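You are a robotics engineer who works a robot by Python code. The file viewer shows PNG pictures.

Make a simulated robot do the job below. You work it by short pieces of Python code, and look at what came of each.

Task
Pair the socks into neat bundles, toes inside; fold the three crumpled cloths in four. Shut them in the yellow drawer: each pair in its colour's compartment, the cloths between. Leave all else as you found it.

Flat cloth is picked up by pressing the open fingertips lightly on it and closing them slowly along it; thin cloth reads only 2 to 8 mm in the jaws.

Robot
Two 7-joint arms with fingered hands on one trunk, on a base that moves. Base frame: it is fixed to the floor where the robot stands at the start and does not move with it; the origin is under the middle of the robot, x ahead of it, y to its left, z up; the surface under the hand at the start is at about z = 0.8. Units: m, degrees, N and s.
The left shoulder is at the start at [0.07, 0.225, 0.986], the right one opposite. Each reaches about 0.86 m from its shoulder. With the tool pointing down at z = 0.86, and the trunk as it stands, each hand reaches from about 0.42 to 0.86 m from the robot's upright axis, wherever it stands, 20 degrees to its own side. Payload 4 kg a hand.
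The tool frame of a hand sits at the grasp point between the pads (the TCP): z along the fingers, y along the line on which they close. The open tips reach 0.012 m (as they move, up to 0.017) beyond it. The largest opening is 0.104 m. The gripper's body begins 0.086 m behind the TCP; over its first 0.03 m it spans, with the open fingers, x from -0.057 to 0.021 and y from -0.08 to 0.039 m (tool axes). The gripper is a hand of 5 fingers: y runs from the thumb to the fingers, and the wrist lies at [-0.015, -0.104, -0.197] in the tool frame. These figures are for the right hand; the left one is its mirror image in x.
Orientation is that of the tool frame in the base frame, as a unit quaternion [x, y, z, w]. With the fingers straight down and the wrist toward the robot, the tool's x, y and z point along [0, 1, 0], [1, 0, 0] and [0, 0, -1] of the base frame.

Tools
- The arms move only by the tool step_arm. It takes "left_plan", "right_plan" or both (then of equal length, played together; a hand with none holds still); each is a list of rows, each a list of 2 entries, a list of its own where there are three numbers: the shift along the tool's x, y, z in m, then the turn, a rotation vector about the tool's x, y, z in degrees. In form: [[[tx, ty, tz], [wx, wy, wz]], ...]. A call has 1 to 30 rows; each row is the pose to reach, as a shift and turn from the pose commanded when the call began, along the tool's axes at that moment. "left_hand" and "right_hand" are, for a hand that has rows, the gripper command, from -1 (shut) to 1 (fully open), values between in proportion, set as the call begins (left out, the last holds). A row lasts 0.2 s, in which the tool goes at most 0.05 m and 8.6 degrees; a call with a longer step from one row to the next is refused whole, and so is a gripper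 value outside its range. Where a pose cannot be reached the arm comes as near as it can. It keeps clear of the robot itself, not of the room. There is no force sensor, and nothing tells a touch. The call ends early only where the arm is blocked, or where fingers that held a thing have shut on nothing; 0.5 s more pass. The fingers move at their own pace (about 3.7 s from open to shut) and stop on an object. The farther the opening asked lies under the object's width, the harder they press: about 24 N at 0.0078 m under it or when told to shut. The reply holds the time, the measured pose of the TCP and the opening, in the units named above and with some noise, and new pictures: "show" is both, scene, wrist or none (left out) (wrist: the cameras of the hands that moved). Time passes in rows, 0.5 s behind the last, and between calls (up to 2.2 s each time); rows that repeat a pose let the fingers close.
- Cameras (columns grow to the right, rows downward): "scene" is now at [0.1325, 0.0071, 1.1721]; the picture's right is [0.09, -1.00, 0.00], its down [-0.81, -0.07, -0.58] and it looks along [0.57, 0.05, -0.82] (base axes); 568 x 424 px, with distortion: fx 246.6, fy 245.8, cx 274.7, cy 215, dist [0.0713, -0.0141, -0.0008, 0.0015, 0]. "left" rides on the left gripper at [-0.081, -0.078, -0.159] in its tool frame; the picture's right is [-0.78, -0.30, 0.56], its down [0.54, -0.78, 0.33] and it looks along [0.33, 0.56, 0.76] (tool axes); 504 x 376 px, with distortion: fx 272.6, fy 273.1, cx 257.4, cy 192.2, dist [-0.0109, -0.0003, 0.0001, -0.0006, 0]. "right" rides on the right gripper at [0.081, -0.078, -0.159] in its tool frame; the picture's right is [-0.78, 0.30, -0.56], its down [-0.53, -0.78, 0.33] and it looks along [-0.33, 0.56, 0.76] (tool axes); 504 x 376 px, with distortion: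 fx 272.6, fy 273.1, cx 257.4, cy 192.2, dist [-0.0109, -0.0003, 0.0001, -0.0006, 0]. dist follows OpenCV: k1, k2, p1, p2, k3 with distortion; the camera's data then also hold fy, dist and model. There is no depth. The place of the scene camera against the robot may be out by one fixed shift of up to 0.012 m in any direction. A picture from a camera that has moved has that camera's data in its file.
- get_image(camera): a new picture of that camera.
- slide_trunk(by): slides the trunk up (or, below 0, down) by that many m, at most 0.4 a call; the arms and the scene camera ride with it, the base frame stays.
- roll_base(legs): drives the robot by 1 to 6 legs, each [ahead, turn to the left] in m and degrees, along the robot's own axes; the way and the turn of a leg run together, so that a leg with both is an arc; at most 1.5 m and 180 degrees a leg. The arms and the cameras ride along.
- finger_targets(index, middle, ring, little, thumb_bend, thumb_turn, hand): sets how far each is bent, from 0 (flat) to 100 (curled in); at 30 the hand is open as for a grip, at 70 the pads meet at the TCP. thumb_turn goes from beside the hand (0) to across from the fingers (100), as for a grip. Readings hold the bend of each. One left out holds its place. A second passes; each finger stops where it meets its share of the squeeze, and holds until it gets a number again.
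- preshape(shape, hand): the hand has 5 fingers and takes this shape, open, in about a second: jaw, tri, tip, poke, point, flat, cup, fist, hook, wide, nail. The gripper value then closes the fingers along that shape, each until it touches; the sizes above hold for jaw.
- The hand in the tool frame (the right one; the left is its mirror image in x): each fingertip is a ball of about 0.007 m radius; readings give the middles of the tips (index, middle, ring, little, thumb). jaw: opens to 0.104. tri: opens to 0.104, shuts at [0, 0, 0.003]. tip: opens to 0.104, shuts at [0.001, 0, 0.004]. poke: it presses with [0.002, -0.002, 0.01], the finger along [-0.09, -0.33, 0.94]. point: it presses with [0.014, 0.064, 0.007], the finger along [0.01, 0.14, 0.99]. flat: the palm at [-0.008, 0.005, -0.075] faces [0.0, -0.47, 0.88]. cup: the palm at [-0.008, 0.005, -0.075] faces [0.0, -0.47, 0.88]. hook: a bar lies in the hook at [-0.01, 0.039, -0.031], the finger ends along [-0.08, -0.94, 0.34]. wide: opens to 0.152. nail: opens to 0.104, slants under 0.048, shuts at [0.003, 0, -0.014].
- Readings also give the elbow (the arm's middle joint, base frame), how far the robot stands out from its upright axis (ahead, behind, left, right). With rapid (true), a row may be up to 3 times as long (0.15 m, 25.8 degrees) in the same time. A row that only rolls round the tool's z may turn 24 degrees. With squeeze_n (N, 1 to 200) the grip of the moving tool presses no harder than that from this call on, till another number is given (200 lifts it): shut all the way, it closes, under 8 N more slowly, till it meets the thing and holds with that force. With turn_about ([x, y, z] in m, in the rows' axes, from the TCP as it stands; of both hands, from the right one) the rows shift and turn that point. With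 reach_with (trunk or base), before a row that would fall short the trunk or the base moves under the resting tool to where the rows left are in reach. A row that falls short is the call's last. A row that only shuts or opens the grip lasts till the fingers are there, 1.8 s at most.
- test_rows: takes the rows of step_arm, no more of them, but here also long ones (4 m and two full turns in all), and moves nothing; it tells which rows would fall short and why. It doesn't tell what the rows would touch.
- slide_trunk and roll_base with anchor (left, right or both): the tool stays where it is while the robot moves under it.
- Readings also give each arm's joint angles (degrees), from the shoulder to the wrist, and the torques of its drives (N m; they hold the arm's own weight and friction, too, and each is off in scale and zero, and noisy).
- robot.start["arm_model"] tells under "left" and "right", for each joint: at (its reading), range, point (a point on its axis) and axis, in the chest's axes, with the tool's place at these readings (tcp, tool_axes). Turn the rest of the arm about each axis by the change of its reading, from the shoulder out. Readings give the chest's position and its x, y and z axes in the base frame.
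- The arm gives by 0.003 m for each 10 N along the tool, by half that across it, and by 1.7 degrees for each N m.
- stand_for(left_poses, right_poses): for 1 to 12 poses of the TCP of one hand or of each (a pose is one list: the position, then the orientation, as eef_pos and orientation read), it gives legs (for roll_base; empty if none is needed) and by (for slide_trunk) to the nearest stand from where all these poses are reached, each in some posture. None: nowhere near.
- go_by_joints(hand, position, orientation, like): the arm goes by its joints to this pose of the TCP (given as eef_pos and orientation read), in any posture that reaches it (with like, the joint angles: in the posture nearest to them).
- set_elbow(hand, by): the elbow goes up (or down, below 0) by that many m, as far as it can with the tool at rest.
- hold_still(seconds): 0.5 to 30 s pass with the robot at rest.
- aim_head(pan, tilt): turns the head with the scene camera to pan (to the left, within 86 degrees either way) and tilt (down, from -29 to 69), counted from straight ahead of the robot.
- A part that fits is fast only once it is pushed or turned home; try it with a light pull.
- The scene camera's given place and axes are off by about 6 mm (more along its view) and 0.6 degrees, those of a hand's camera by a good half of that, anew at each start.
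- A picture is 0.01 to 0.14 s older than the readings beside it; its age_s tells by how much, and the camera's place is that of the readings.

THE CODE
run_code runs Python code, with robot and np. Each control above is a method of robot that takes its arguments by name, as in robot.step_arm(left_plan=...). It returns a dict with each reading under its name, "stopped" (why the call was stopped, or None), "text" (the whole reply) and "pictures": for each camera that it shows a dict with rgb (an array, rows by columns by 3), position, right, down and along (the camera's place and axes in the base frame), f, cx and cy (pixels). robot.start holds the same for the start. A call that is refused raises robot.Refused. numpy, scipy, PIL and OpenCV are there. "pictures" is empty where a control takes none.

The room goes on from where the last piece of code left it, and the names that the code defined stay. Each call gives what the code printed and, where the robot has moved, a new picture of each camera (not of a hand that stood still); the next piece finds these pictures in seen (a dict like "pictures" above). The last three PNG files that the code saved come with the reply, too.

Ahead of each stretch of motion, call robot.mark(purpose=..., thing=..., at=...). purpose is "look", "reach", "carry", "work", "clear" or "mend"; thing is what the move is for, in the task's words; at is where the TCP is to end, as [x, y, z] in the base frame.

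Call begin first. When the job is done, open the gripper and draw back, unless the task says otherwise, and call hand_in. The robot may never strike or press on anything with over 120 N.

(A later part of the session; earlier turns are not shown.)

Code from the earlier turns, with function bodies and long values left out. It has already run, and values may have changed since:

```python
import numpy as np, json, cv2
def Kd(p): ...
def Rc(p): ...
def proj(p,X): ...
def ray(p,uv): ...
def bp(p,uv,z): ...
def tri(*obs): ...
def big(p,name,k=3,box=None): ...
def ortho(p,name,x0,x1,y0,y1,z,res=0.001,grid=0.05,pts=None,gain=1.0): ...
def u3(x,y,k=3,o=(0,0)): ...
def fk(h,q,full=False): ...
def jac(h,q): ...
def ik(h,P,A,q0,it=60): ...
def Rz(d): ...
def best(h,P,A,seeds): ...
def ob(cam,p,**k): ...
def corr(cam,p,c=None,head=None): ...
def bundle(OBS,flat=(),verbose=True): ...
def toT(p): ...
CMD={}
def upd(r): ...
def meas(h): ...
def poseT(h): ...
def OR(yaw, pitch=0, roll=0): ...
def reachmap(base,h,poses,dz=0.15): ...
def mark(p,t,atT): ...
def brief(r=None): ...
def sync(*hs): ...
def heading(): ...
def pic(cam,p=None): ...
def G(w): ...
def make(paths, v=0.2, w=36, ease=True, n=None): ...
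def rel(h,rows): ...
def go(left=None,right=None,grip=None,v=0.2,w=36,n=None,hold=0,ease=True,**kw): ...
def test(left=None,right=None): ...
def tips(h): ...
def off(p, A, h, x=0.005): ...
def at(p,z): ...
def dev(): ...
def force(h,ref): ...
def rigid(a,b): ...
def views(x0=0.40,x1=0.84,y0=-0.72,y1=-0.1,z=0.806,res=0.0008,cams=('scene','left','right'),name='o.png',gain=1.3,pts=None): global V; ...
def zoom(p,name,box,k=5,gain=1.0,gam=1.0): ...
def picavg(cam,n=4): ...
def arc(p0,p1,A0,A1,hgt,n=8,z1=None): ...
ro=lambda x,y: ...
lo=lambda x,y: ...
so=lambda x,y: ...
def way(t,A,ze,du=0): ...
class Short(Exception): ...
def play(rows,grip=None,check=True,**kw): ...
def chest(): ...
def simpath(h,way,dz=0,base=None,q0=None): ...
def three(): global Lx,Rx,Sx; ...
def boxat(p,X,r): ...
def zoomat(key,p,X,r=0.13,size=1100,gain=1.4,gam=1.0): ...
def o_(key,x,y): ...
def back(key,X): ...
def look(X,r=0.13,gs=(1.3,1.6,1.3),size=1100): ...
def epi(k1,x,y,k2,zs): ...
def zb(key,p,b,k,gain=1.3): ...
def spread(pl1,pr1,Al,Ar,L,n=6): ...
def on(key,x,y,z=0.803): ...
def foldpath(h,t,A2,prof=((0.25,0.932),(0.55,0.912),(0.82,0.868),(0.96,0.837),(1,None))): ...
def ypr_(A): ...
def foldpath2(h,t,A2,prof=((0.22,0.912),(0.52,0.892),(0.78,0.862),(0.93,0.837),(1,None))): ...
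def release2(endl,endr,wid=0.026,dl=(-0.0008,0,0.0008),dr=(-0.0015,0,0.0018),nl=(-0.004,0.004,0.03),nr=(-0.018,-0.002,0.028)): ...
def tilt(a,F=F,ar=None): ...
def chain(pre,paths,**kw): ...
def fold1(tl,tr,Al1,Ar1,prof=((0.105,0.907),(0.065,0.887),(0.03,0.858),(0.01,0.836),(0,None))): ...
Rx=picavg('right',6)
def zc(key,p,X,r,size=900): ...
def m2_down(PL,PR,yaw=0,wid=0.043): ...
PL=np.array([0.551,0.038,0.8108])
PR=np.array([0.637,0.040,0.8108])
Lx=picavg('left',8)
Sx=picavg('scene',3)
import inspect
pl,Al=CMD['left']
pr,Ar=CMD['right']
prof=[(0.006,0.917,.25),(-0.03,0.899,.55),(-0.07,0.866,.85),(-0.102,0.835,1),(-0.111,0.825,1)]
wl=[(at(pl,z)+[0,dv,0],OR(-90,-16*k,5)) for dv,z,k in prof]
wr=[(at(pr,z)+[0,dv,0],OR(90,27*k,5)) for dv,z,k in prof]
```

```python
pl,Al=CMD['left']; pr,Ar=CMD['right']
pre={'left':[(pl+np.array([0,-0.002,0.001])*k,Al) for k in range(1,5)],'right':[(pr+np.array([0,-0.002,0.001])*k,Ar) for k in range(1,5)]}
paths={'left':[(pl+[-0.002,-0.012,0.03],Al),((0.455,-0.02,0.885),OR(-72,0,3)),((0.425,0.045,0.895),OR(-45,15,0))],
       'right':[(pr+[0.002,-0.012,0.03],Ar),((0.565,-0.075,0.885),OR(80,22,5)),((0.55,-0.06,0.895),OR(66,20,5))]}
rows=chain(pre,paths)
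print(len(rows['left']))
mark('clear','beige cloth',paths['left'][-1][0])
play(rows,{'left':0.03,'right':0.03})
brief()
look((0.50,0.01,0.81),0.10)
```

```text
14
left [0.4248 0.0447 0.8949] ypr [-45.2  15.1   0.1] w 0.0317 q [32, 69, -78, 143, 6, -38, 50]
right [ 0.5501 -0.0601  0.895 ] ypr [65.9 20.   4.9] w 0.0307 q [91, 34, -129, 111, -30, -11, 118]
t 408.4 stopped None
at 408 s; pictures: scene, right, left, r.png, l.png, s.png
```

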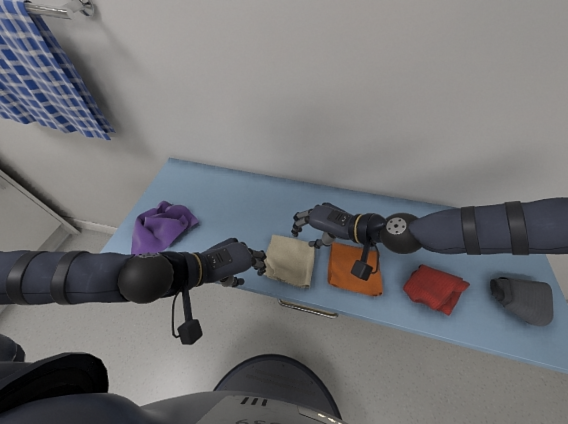

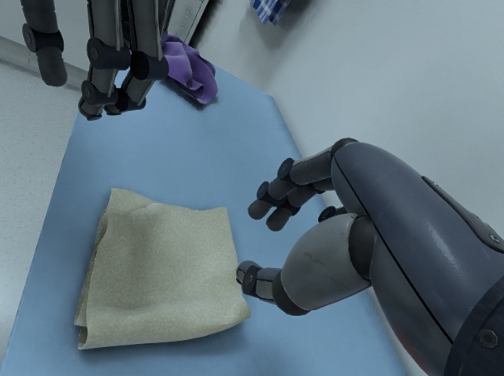

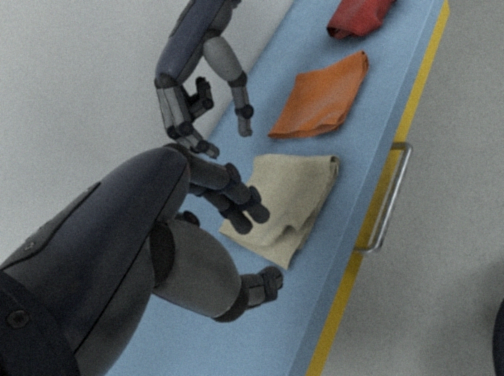

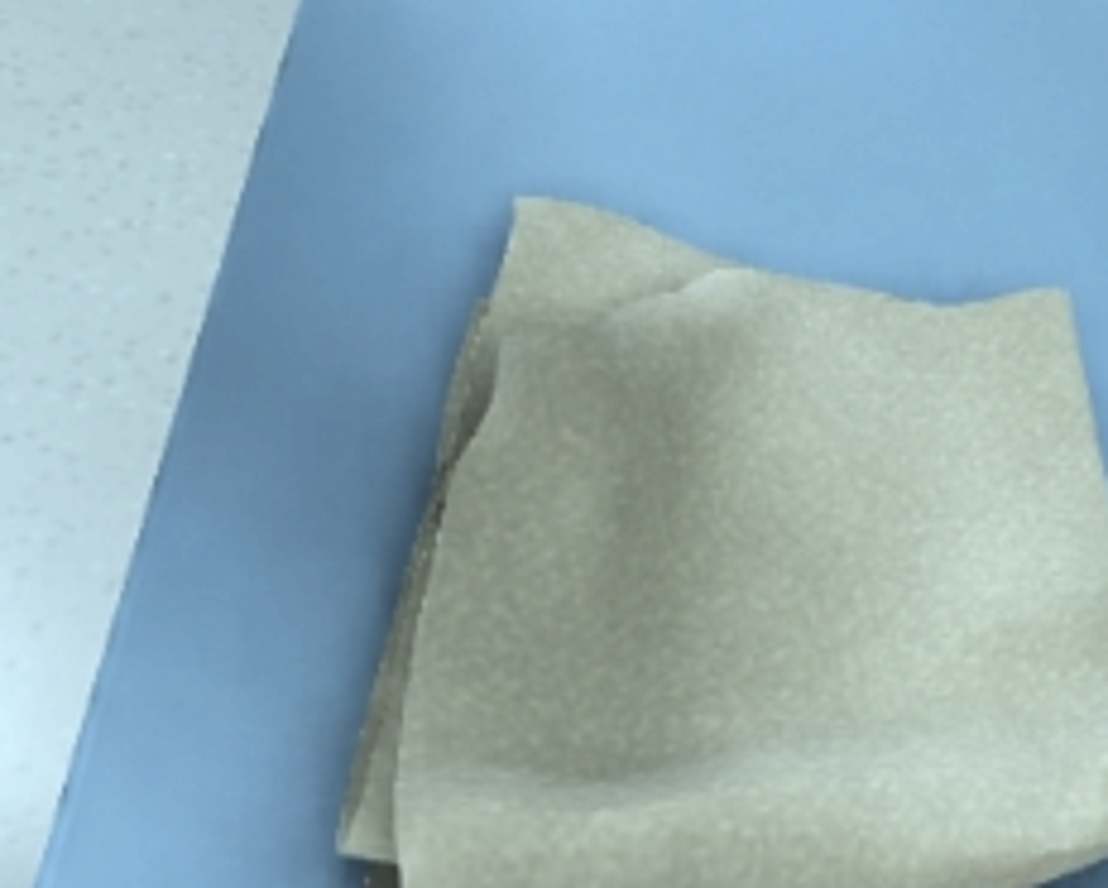

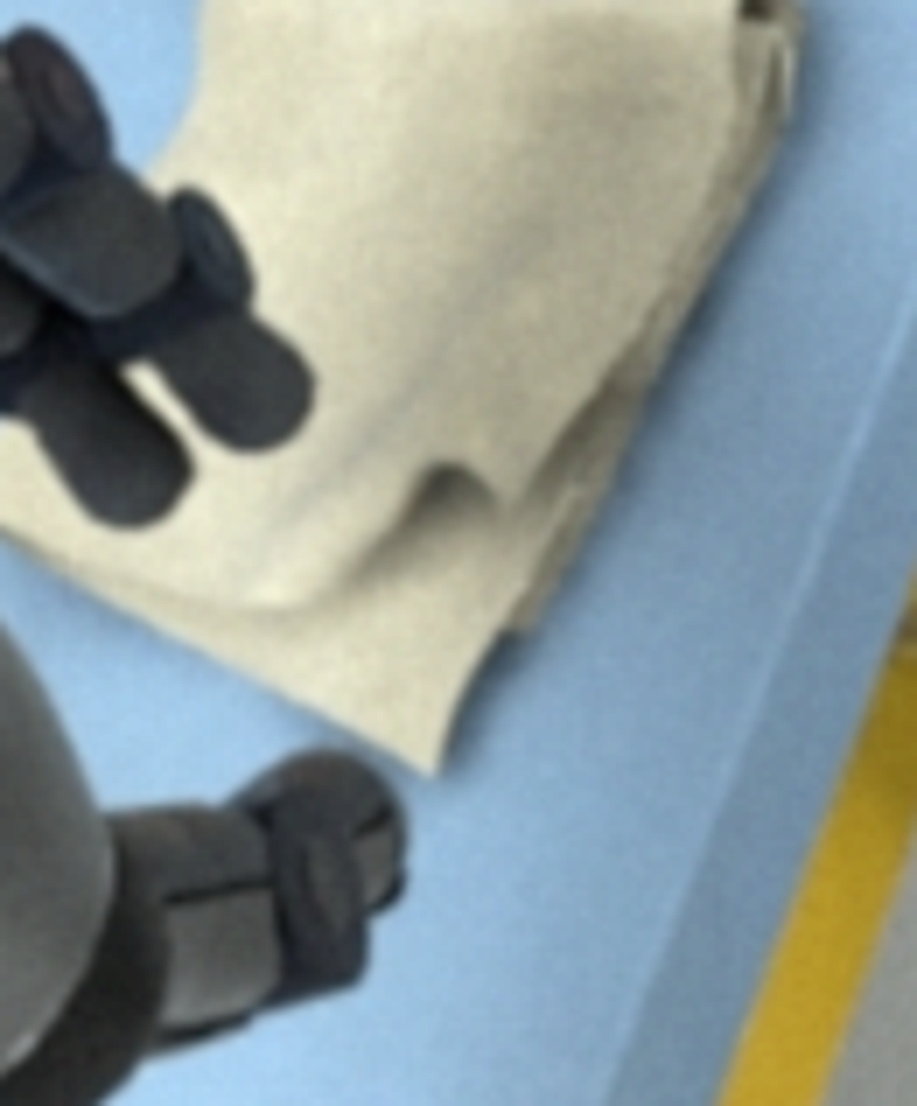

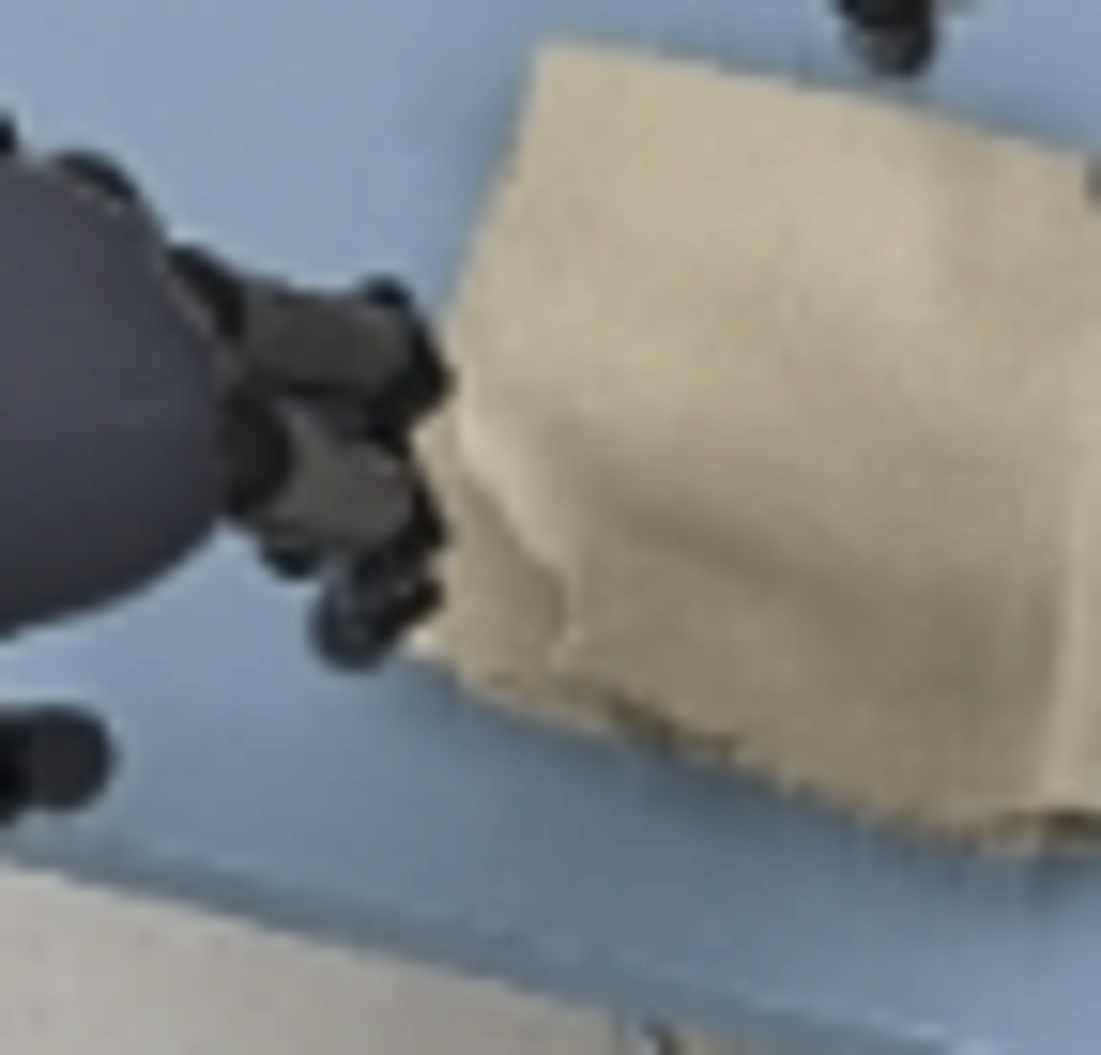

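```python
X=(0.487,0.02,0.817)
zc('l',Lx,X,0.05); zc('r',Rx,X,0.05); zc('s',Sx,X,0.05)
```

```text
at 408 s; pictures: l.png, r.png, s.png
```

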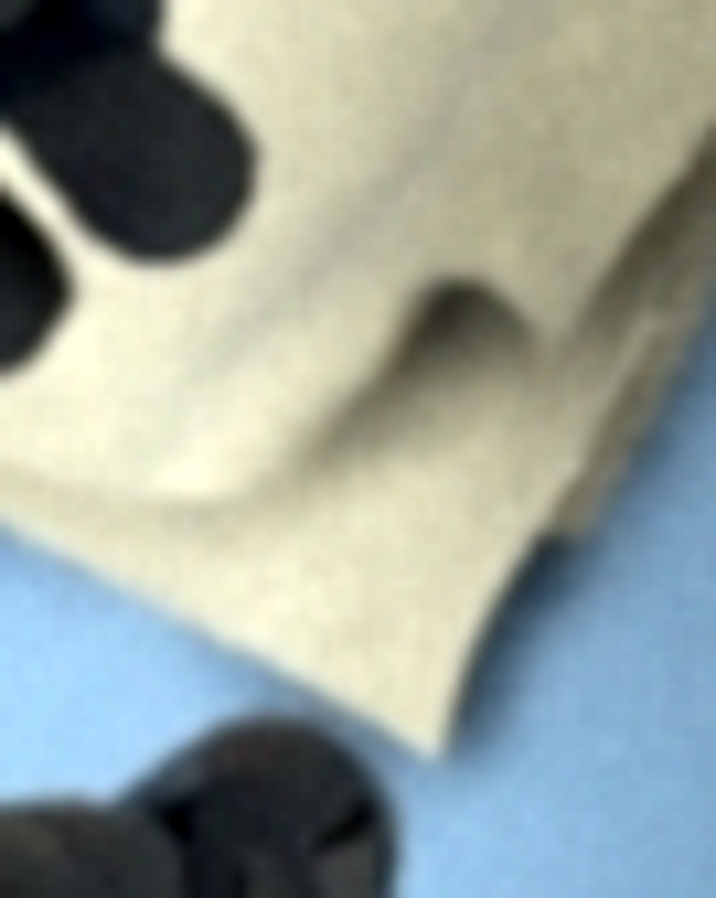

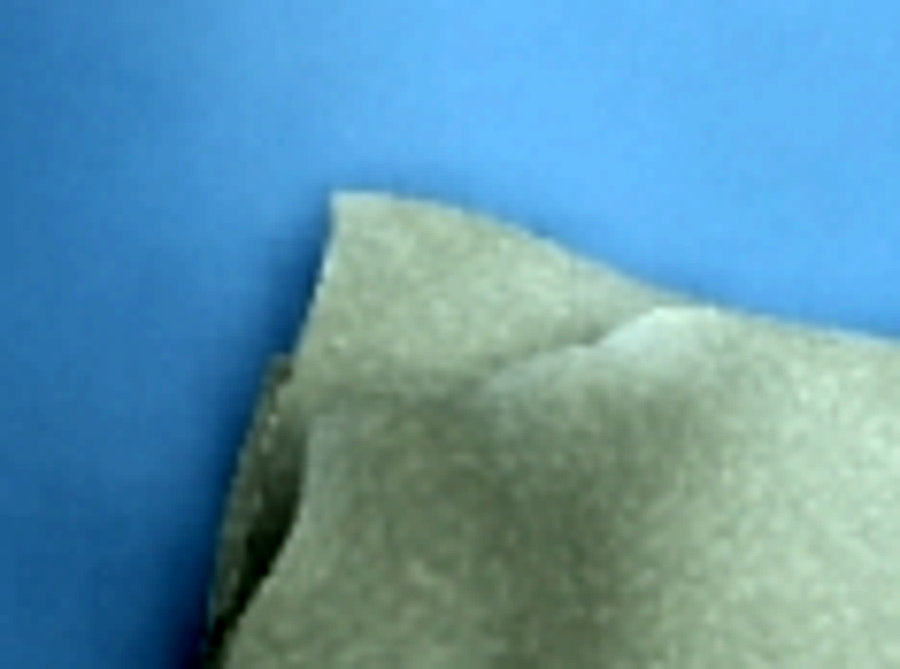

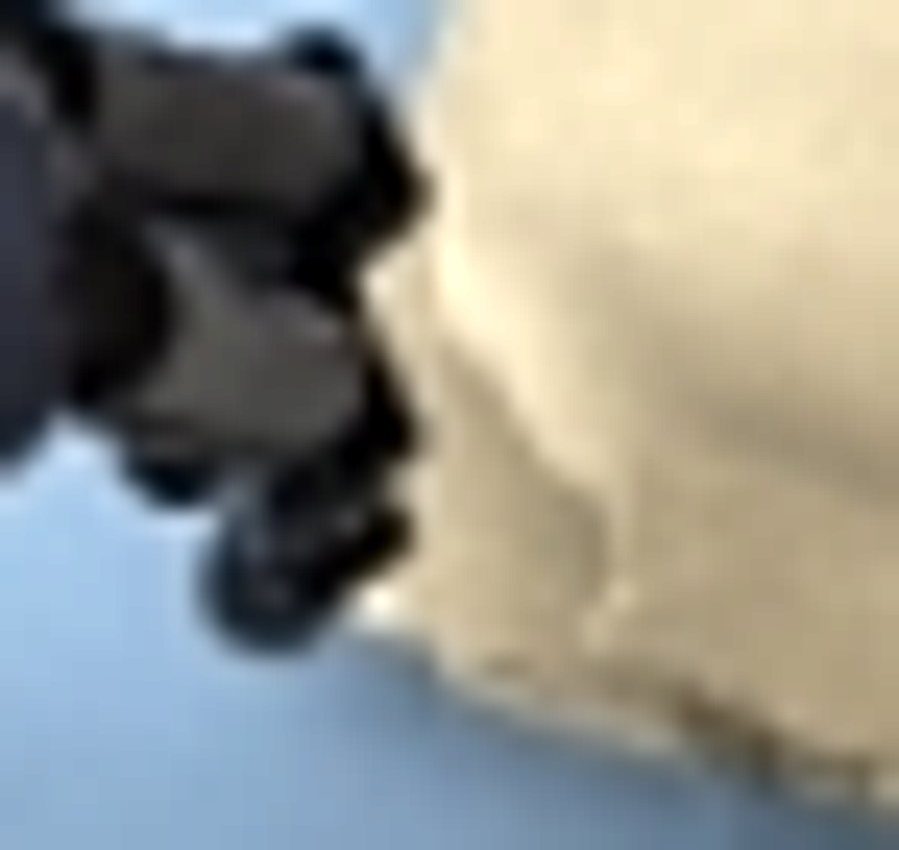

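```python
print('L2 corner',tri(o_('l',440,757),o_('r',333,192)))
print('P1',tri(o_('l',550,345),o_('r',312,420)))
print('bottom corner',tri(o_('l',585,535),o_('r',275,357)))
epi('l',460,280,'rs',[0.81,0.815,0.82,0.825])
epi('l',550,345,'rs',[0.808,0.812,0.816,0.82,0.825])
epi('l',620,245,'rs',[0.81,0.815,0.82,0.825])
epi('l',200,497,'rs',[0.81,0.815,0.82,0.825])
epi('l',350,410,'rs',[0.81,0.815,0.82,0.825])
views(0.43,0.63,-0.10,0.08,0.813,0.0003)
```

```text
L2 corner (array([0.4688, 0.0434, 0.8033]), [0.0005, 0.0005])
P1 (array([0.4691, 0.0031, 0.812 ]), [0.0004, 0.0004])
bottom corner (array([0.4653, 0.0181, 0.8014]), [0.0006, 0.0006])
[ 0.486 -0.002  0.81 ] [('r', [468.0, 487.0]), ('s', [662.0, 517.0])]
[ 0.481 -0.     0.815] [('r', [438.0, 444.0]), ('s', [638.0, 535.0])]
[0.476 0.002 0.82 ] [('r', [407.0, 400.0]), ('s', [613.0, 554.0])]
[0.472 0.003 0.825] [('r', [375.0, 353.0]), ('s', [588.0, 572.0])]
[0.473 0.002 0.808] [('r', [343.0, 452.0]), ('s', [600.0, 627.0])]
[0.469 0.003 0.812] [('r', [319.0, 418.0]), ('s', [582.0, 641.0])]
[0.466 0.005 0.816] [('r', [295.0, 382.0]), ('s', [562.0, 654.0])]
[0.463 0.006 0.82 ] [('r', [270.0, 346.0]), ('s', [543.0, 667.0])]
[0.458 0.007 0.825] [('r', [238.0, 299.0]), ('s', [518.0, 685.0])]
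[ 0.468 -0.009  0.81 ] [('r', [290.0, 521.0]), ('s', [692.0, 685.0])]
[ 0.464 -0.007  0.815] [('r', [260.0, 475.0]), ('s', [667.0, 701.0])]
[ 0.46  -0.006  0.82 ] [('r', [228.0, 428.0]), ('s', [641.0, 717.0])]
[ 0.456 -0.004  0.825] [('r', [195.0, 378.0]), ('s', [615.0, 734.0])]
[0.506 0.028 0.81 ] [('r', [652.0, 315.0]), ('s', [442.0, 287.0])]
[0.501 0.029 0.815] [('r', [625.0, 277.0]), ('s', [420.0, 307.0])]
[0.496 0.03  0.82 ] [('r', [596.0, 238.0]), ('s', [399.0, 328.0])]
[0.491 0.031 0.825] [('r', [567.0, 198.0]), ('s', [377.0, 349.0])]
[0.492 0.015 0.81 ] [('r', [531.0, 381.0]), ('s', [529.0, 431.0])]
[0.487 0.016 0.815] [('r', [503.0, 340.0]), ('s', [507.0, 450.0])]
[0.482 0.017 0.82 ] [('r', [473.0, 299.0]), ('s', [484.0, 469.0])]
[0.478 0.019 0.825] [('r', [442.0, 255.0]), ('s', [460.0, 489.0])]
at 408 s; pictures: o.png
```

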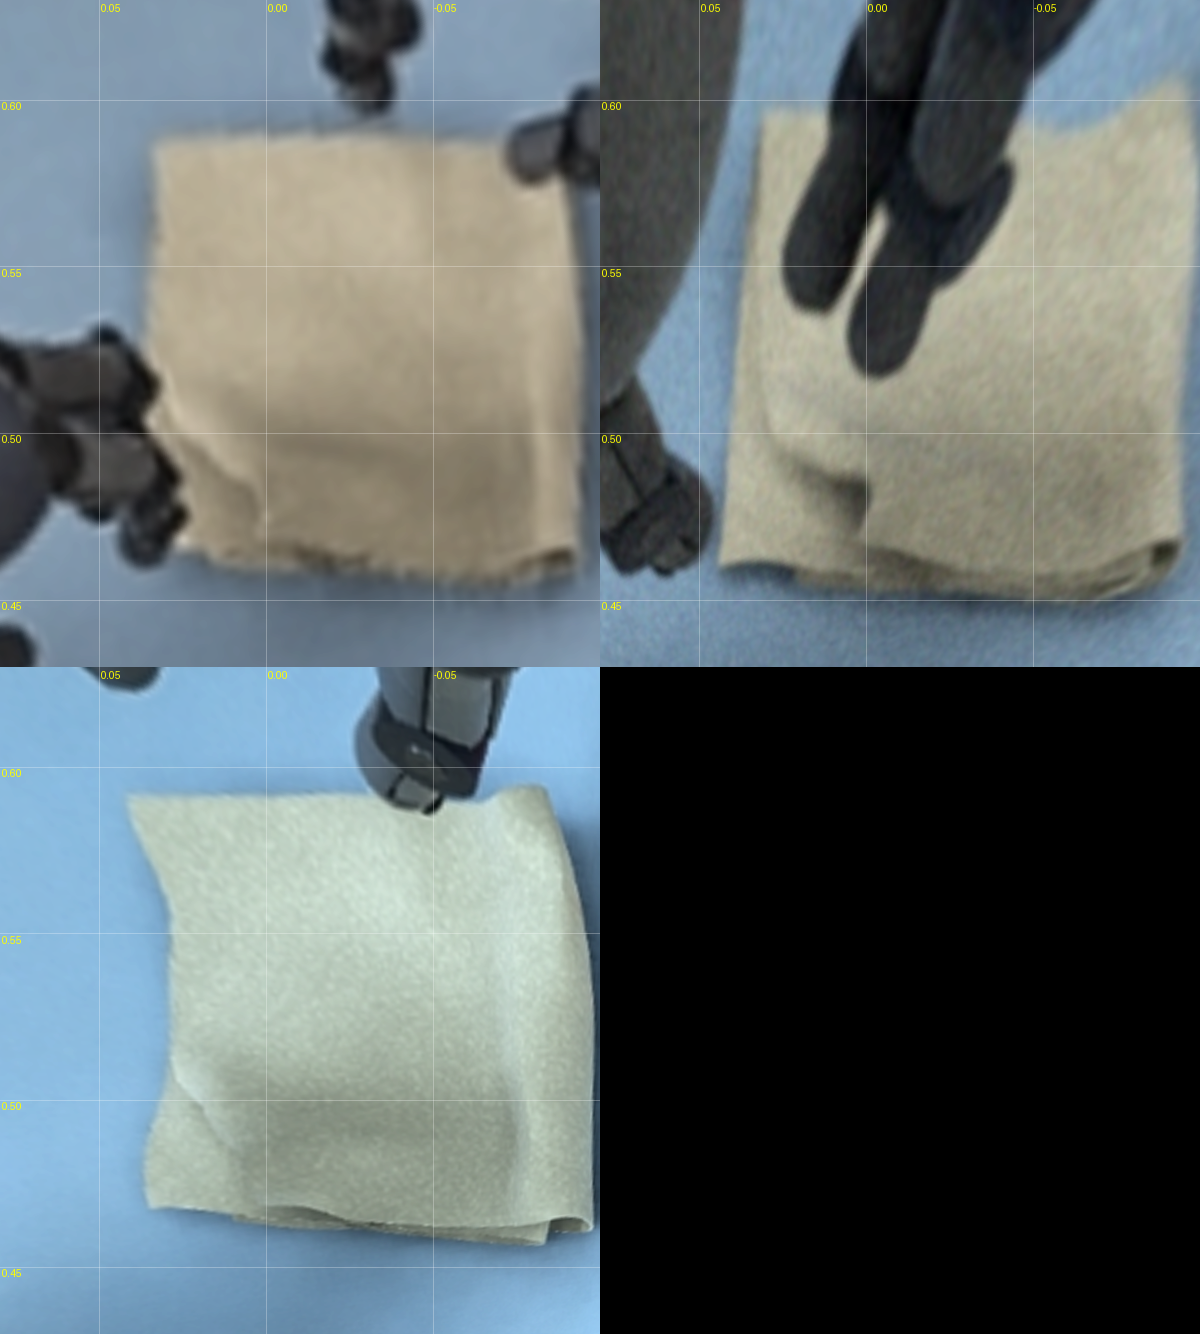

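```python
p,A=poseT('right') if 'right' in inspect.signature(poseT).parameters or True else None
print(((tips('right')-p)@A).round(4))
for yaw,pit in[(36,50),(45,50),(36,42)]:
    A=OR(yaw,pit,0); th=np.array([0,-0.023,0.003])
    W=[(np.array(t)-A@th,A) for t in[(0.445,-0.035,0.835),(0.458,-0.024,0.816),(0.488,-0.003,0.818),(0.47,0.03,0.82),(0.45,0.05,0.83)]]
    print(yaw,pit,W[0][0].round(3)); test(right=[((0.49,-0.05,0.885),OR(52,35,2))]+W)
```

```text
[[ 0.0089  0.022   0.0038]
 [-0.0099  0.0221  0.0045]
 [-0.0253 -0.007  -0.0556]
 [-0.0373 -0.008  -0.0619]
 [-0.0002 -0.0225  0.003 ]]
36 50 [ 0.455 -0.028  0.855]
every row is in reach
right fingertips at the last pose, as now bent (base frame): [[0.437, 0.185, 0.864], [0.451, 0.174, 0.864], [0.421, 0.114, 0.88], [0.427, 0.102, 0.883], [0.425, 0.157, 0.83]]
45 50 [ 0.454 -0.026  0.855]
every row is in reach
right fingertips at the last pose, as now bent (base frame): [[0.432, 0.187, 0.864], [0.448, 0.178, 0.864], [0.428, 0.114, 0.88], [0.436, 0.103, 0.883], [0.425, 0.157, 0.83]]
36 42 [ 0.457 -0.026  0.853]
every row is in reach
right fingertips at the last pose, as now bent (base frame): [[0.44, 0.189, 0.859], [0.453, 0.177, 0.859], [0.426, 0.12, 0.885], [0.432, 0.108, 0.888], [0.425, 0.157, 0.83]]
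at 408 s; pictures: scene
```

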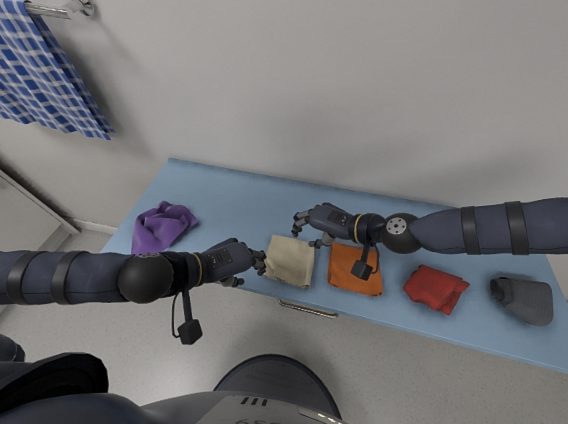

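```python
AT=OR(36,50,0); th=np.array([0,-0.0225,0.003])
def thumbat(t,A=None):
    A=AT if A is None else A
    return (np.array(t,float)-A@th,A)
wr=[((0.49,-0.055,0.888),OR(52,35,2)),thumbat((0.443,-0.035,0.833)),thumbat((0.443,-0.033,0.822))]
wl=[((0.445,0.10,0.89),OR(-62,22,0)),((0.48,0.135,0.868),OR(-85,30,0))]
mark('mend','beige cloth',wr[-1][0])
go(left=wl,right=wr)
brief(); print(tips('right').round(4))
three(); X=(0.475,0.0,0.815)
zc('l',Lx,X,0.06); zc('r',Rx,X,0.06); zc('s',Sx,X,0.06)
```

```text
Traceback (most recent call last):
  File "code163", line 8, in <module>
    go(left=wl,right=wr)
    ~~^^^^^^^^^^^^^^^^^^
  File "code13", line 43, in go
    rows=make(paths,v,w,ease,n)
  File "code13", line 17, in make
    Pp=PchipInterpolator(t,np.array([x[0] for x in W[h]]))(ts)
       ~~~~~~~~~~~~~~~~~^^^^^^^^^^^^^^^^^^^^^^^^^^^^^^^^^^
ValueError: The length of `y` along `axis`=0 doesn't match the length of `x`
at 408 s; pictures: none, as the robot has not moved
```

```python
wl=[((0.445,0.10,0.89),OR(-62,22,0)),((0.478,0.133,0.87),OR(-83,29,0)),((0.48,0.135,0.868),OR(-85,30,0))]
go(left=wl,right=wr)
brief(); print(tips('right').round(4))
three(); X=(0.475,0.0,0.815)
zc('l',Lx,X,0.06); zc('r',Rx,X,0.06); zc('s',Sx,X,0.06)
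```

```text
left [0.4801 0.1347 0.8683] ypr [-85.   30.   -0.1] w 0.0317 q [90, 64, -138, 101, 7, 43, 44]
right [ 0.4528 -0.0259  0.8416] ypr [35.5 50.2  0.4] w 0.0307 q [46, 26, -123, 112, -64, -78, 112]
t 410.8 stopped None
[[ 0.4614 -0.0088  0.8561]
 [ 0.4729 -0.0237  0.8557]
 [ 0.4294 -0.0741  0.8717]
 [ 0.432  -0.0871  0.8749]
 [ 0.443  -0.0331  0.8224]]
at 411 s; pictures: scene, right, left, l.png, r.png, s.png
```

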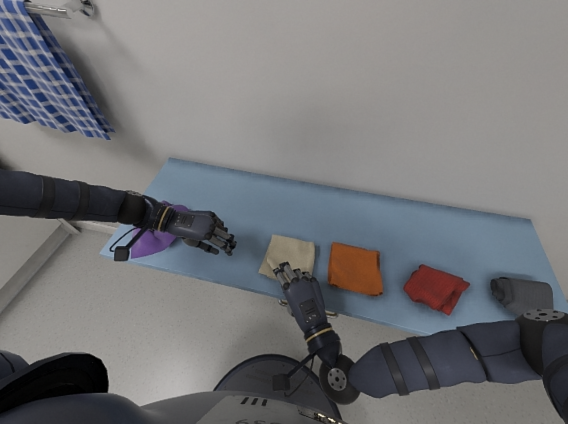

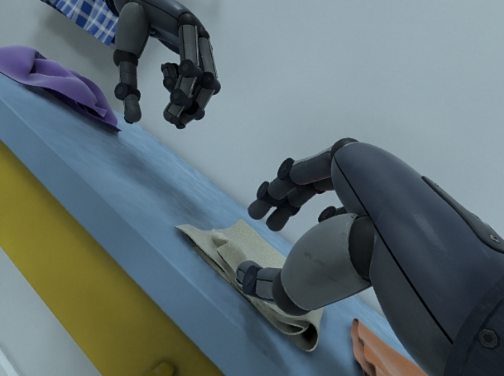

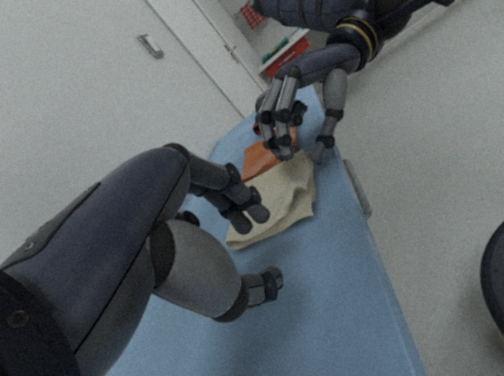

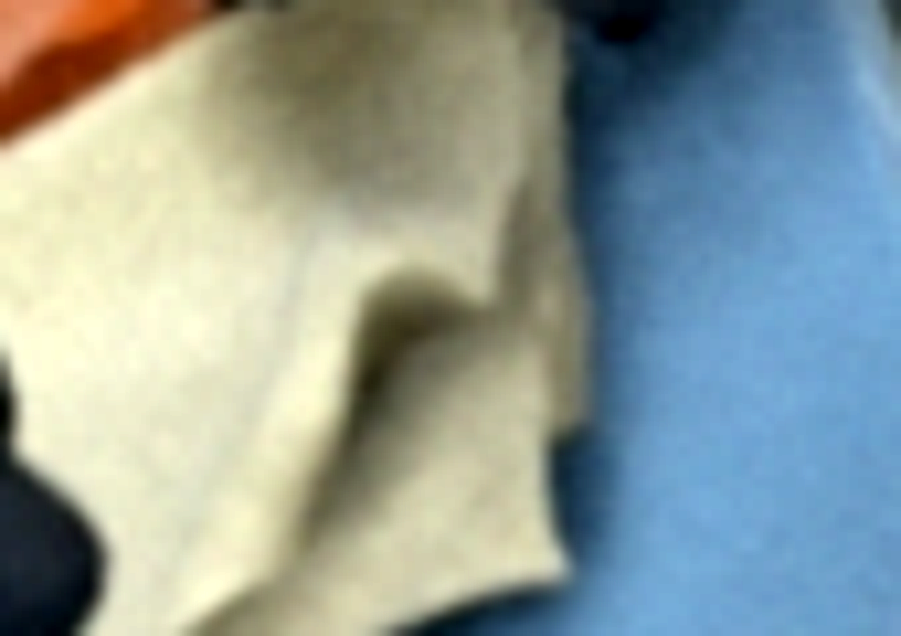

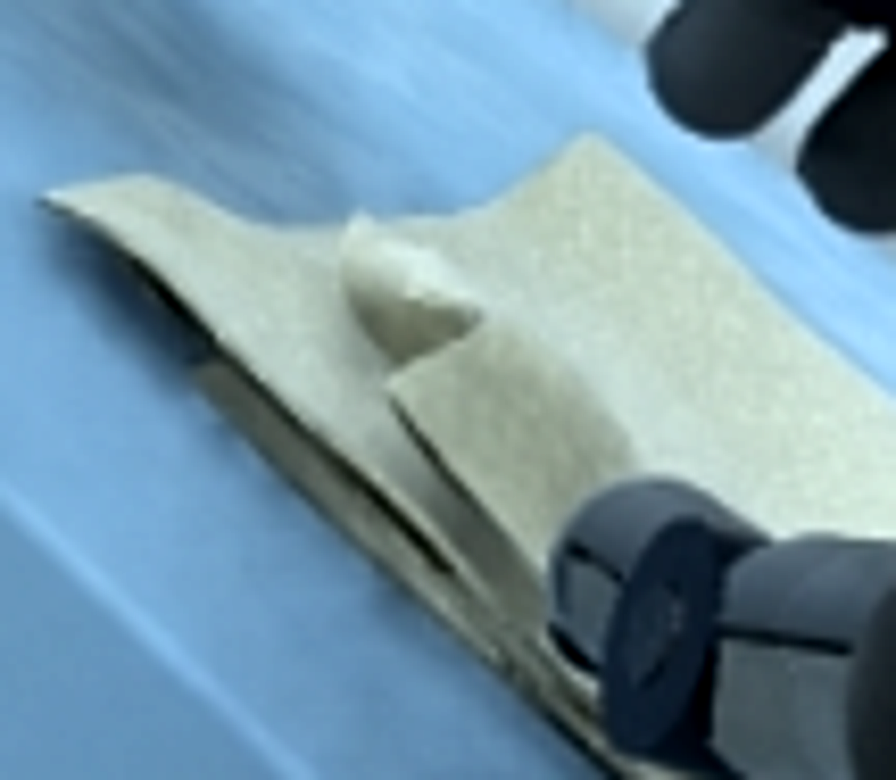

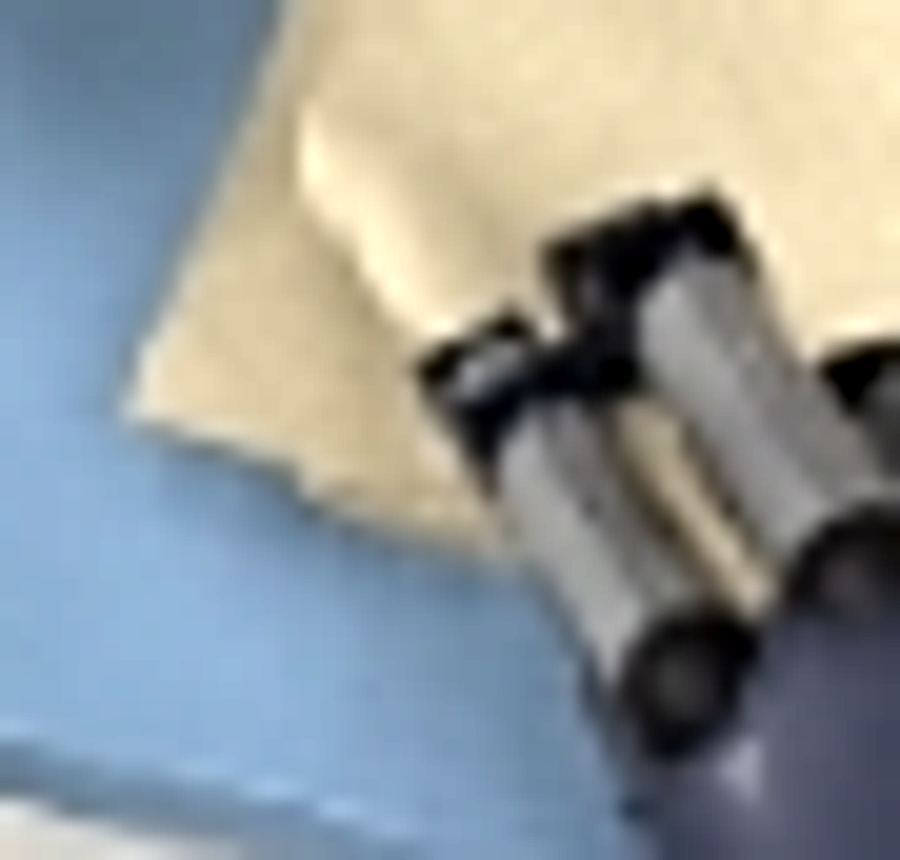

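```python
print(tri(o_('l',490,305),o_('r',388,382)), tri(o_('l',570,580),o_('r',40,203)), tri(o_('l',585,425),o_('r',192,372)))
Rx=picavg('right',10); Lx=picavg('left',16)
zb('r',Rx,(195,210,260,290),14,1.7)
zb('q',Rx,(165,205,335,360),6.5,1.8)
zb('l',Lx,(260,160,330,235),14,1.3)
```

```text
(array([4.702e-01, 8.000e-04, 8.122e-01]), [0.0013, 0.0013]) (array([0.4695, 0.0414, 0.803 ]), [0.001, 0.001]) (array([0.4658, 0.0161, 0.8019]), [0.001, 0.001])
at 411 s; pictures: r.png, q.png, l.png
```

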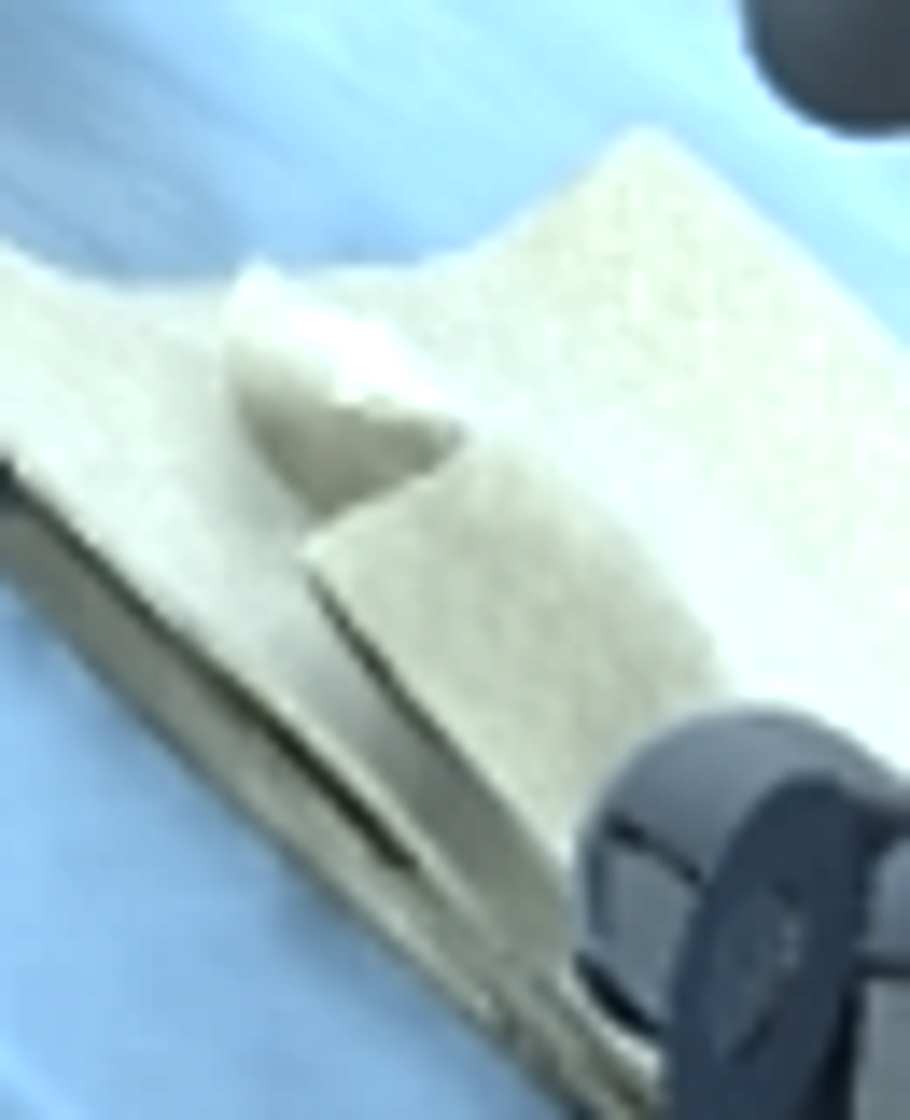

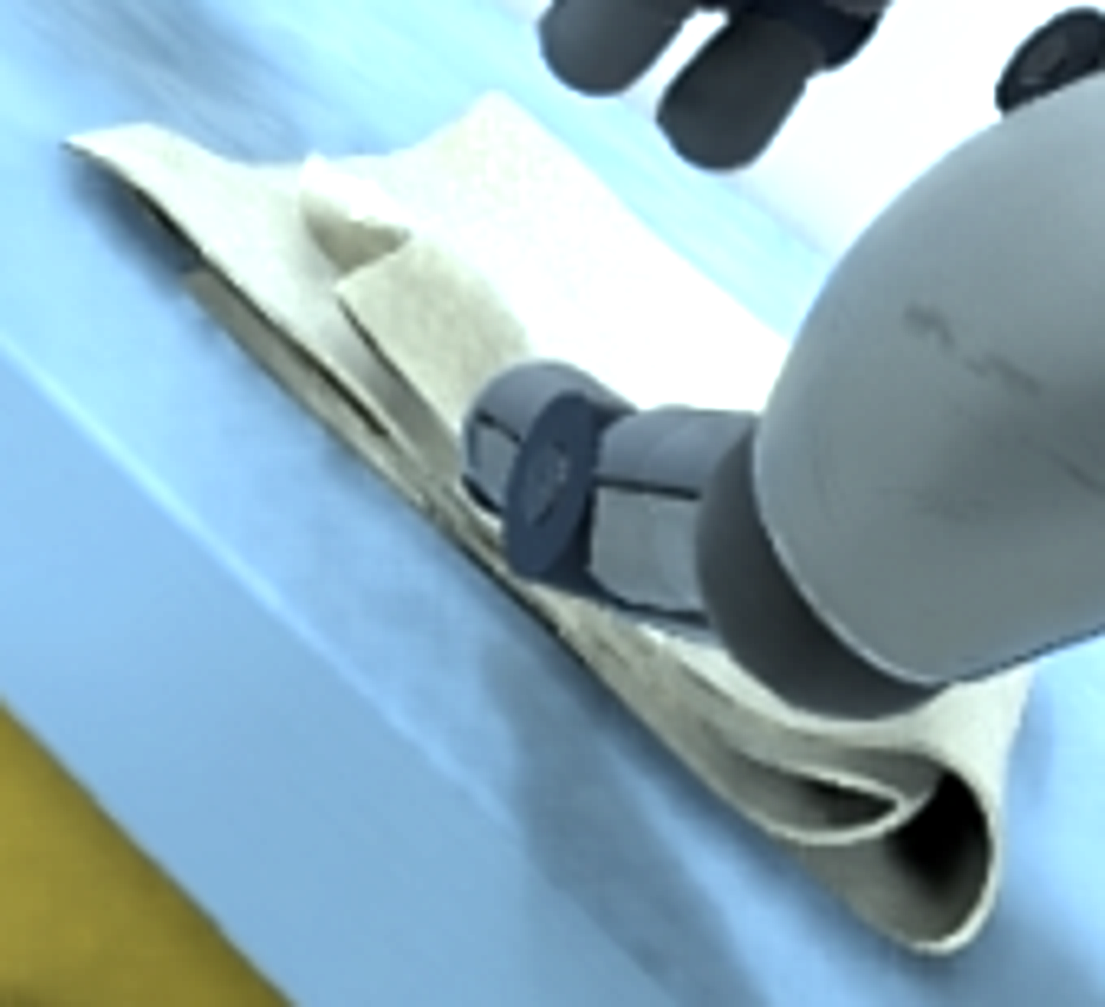

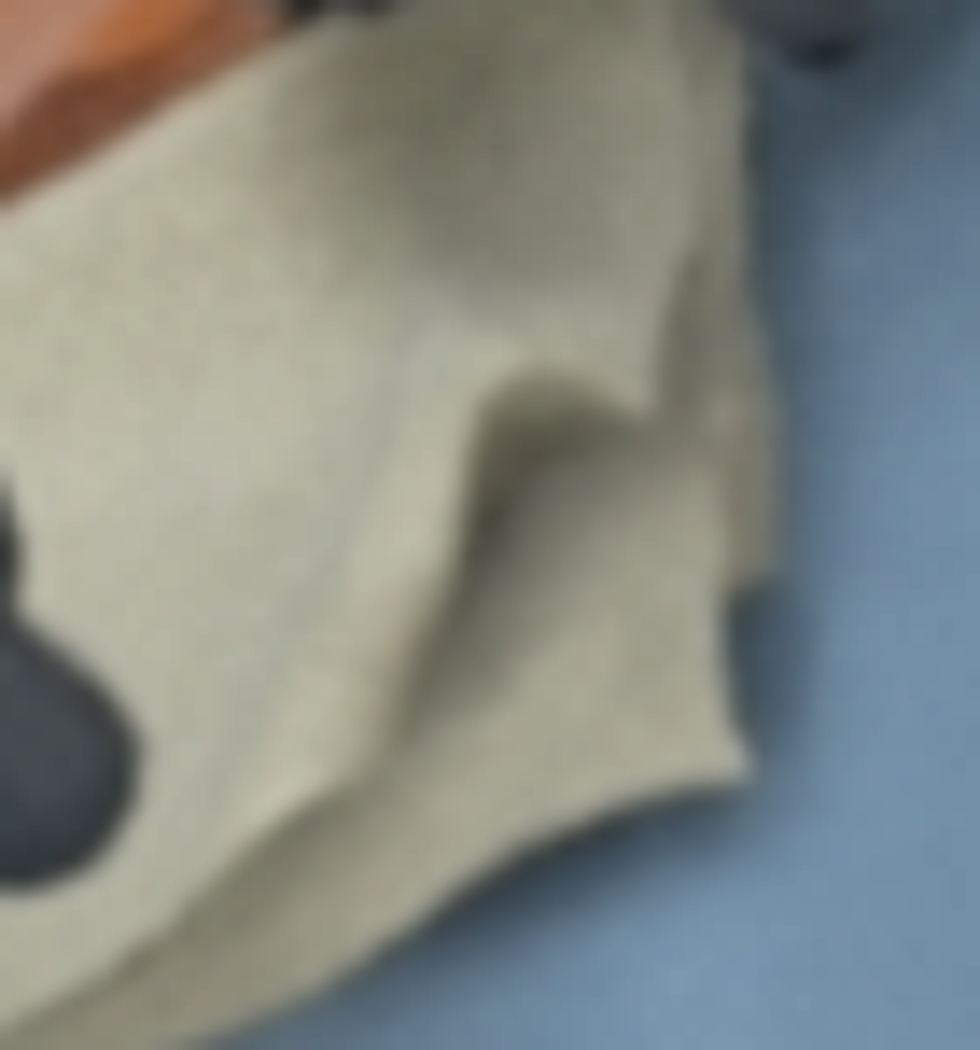

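```python
def onu(key,x,y,u):
    p,uv=o_(key,x,y); r=ray(p,uv)[0]; return p['position']+r*(u-p['position'][0])/r[0]
print('bottom corner',onu('q',185,275,0.4658).round(3))
for pt in [(560,635),(700,760),(800,845),(880,920),(930,950)]:
    print(pt,on('q',*pt,0.802).round(3))
for pt in [(930,950),(975,925),(992,870),(980,800),(930,760),(860,745),(770,715),(690,665)]:
    print(pt,onu('q',*pt,0.465).round(3),onu('q',*pt,0.47).round(3))
for pt in [(700,745),(760,810),(830,838),(895,820),(895,800),(820,770),(730,735)]:
    print('inner',pt,onu('q',*pt,0.46).round(3),onu('q',*pt,0.465).round(3))
for pt in [(465,435),(230,370),(320,530),(255,270),(360,410)]:
    print(pt); epi('r',*pt,'l',[0.808,0.812,0.816,0.82])
```

```text
bottom corner [0.466 0.016 0.803]
(560, 635) [ 0.465 -0.047  0.802]
(700, 760) [ 0.465 -0.067  0.802]
(800, 845) [ 0.466 -0.081  0.802]
(880, 920) [ 0.465 -0.091  0.802]
(930, 950) [ 0.468 -0.098  0.802]
(930, 950) [ 0.465 -0.097  0.803] [ 0.47  -0.098  0.801]
(975, 925) [ 0.465 -0.099  0.809] [ 0.47  -0.1    0.807]
(992, 870) [ 0.465 -0.097  0.814] [ 0.47  -0.098  0.813]
(980, 800) [ 0.465 -0.092  0.819] [ 0.47  -0.093  0.817]
(930, 760) [ 0.465 -0.086  0.819] [ 0.47  -0.086  0.817]
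(860, 745) [ 0.465 -0.079  0.815] [ 0.47  -0.08   0.813]
(770, 715) [ 0.465 -0.07   0.811] [ 0.47  -0.07   0.809]
(690, 665) [ 0.465 -0.06   0.809] [ 0.47  -0.06   0.807]
inner (700, 745) [ 0.46  -0.066  0.805] [ 0.465 -0.066  0.803]
inner (760, 810) [ 0.46  -0.075  0.804] [ 0.465 -0.075  0.802]
inner (830, 838) [ 0.46  -0.082  0.807] [ 0.465 -0.082  0.805]
inner (895, 820) [ 0.46  -0.086  0.813] [ 0.465 -0.086  0.811]
inner (895, 800) [ 0.46  -0.085  0.815] [ 0.465 -0.085  0.813]
inner (820, 770) [ 0.46  -0.077  0.812] [ 0.465 -0.077  0.81 ]
inner (730, 735) [ 0.46  -0.068  0.808] [ 0.465 -0.068  0.806]
(465, 435)
[0.527 0.012 0.808] [('l', [124.0, 831.0])]
[0.513 0.008 0.812] [('l', [224.0, 701.0])]
[0.499 0.004 0.816] [('l', [326.0, 569.0])]
[0.486 0.001 0.82 ] [('l', [431.0, 434.0])]
(230, 370)
[0.503 0.021 0.808] [('l', [347.0, 769.0])]
[0.49  0.017 0.812] [('l', [442.0, 636.0])]
[0.478 0.013 0.816] [('l', [539.0, 500.0])]
[0.465 0.008 0.82 ] [('l', [638.0, 362.0])]
(320, 530)
[0.49  0.006 0.808] [('l', [467.0, 591.0])]
[0.479 0.002 0.812] [('l', [555.0, 469.0])]
[ 0.467 -0.001  0.816] [('l', [644.0, 344.0])]
[ 0.455 -0.005  0.82 ] [('l', [736.0, 216.0])]
(255, 270)
[0.525 0.032 0.808] [('l', [136.0, 964.0])]
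[0.511 0.027 0.812] [('l', [241.0, 822.0])]
[0.497 0.022 0.816] [('l', [347.0, 678.0])]
[0.483 0.017 0.82 ] [('l', [456.0, 531.0])]
(360, 410)
[0.515 0.016 0.808] [('l', [232.0, 796.0])]
[0.502 0.012 0.812] [('l', [329.0, 665.0])]
[0.489 0.008 0.816] [('l', [429.0, 532.0])]
[0.476 0.004 0.82 ] [('l', [531.0, 395.0])]
at 411 s; pictures: none, as the robot has not moved
```

```python
print(((tips('left')-poseT('left')[0])@poseT('left')[1]).round(4))
for pt in [(100,135),(150,128),(200,265),(300,350),(385,430)]: print(pt,onu('q',*pt,0.468).round(3))
ALs=OR(-76,35,0); thL=np.array([0,-0.023,0.003])
def lth(t,A=None):
    A=ALs if A is None else A
    return (np.array(t,float)-A@thL,A)
pr,Ar=CMD['right']
wl=[lth((0.477,0.075,0.835),OR(-79,33,0)),lth((0.481,0.036,0.8185)),lth((0.484,0.020,0.8155))]
wr=[(pr+[-0.024,-0.012,0.002],Ar),(pr+[-0.031,-0.016,0.003],Ar),(pr+[-0.032,-0.017,0.003],Ar)]
mark('mend','beige cloth',wl[-1][0])
go(left=wl,right=wr,v=0.12)
brief(); print(tips('left').round(4))
three(); X=(0.485,0.005,0.815)
zc('l',Lx,X,0.05); zc('r',Rx,X,0.05); zc('s',Sx,X,0.06)
```

```text
[[-0.0076  0.022   0.0047]
 [ 0.008   0.0213  0.0038]
 [ 0.0254 -0.0064 -0.0545]
 [ 0.0355 -0.0093 -0.0611]
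 [ 0.     -0.0228  0.0034]]
(100, 135) [0.468 0.037 0.809]
(150, 128) [0.468 0.032 0.814]
(200, 265) [0.468 0.015 0.805]
(300, 350) [ 0.468 -0.001  0.805]
(385, 430) [ 0.468 -0.016  0.805]
left [0.4881 0.0033 0.8303] ypr [-76.2  35.1  -0.1] w 0.0317 q [59, 55, -110, 104, 20, 22, 30]
right [ 0.4208 -0.0433  0.8439] ypr [35.8 50.1  0.2] w 0.0307 q [44, 29, -126, 116, -68, -80, 110]
t 412.7 stopped None
[[ 0.4857 -0.0186  0.8391]
 [ 0.5005 -0.0138  0.8394]
 [ 0.5041  0.0449  0.8712]
 [ 0.5124  0.0533  0.8749]
 [ 0.4841  0.0196  0.8144]]
at 413 s; pictures: scene, right, left, l.png, r.png, s.png
```

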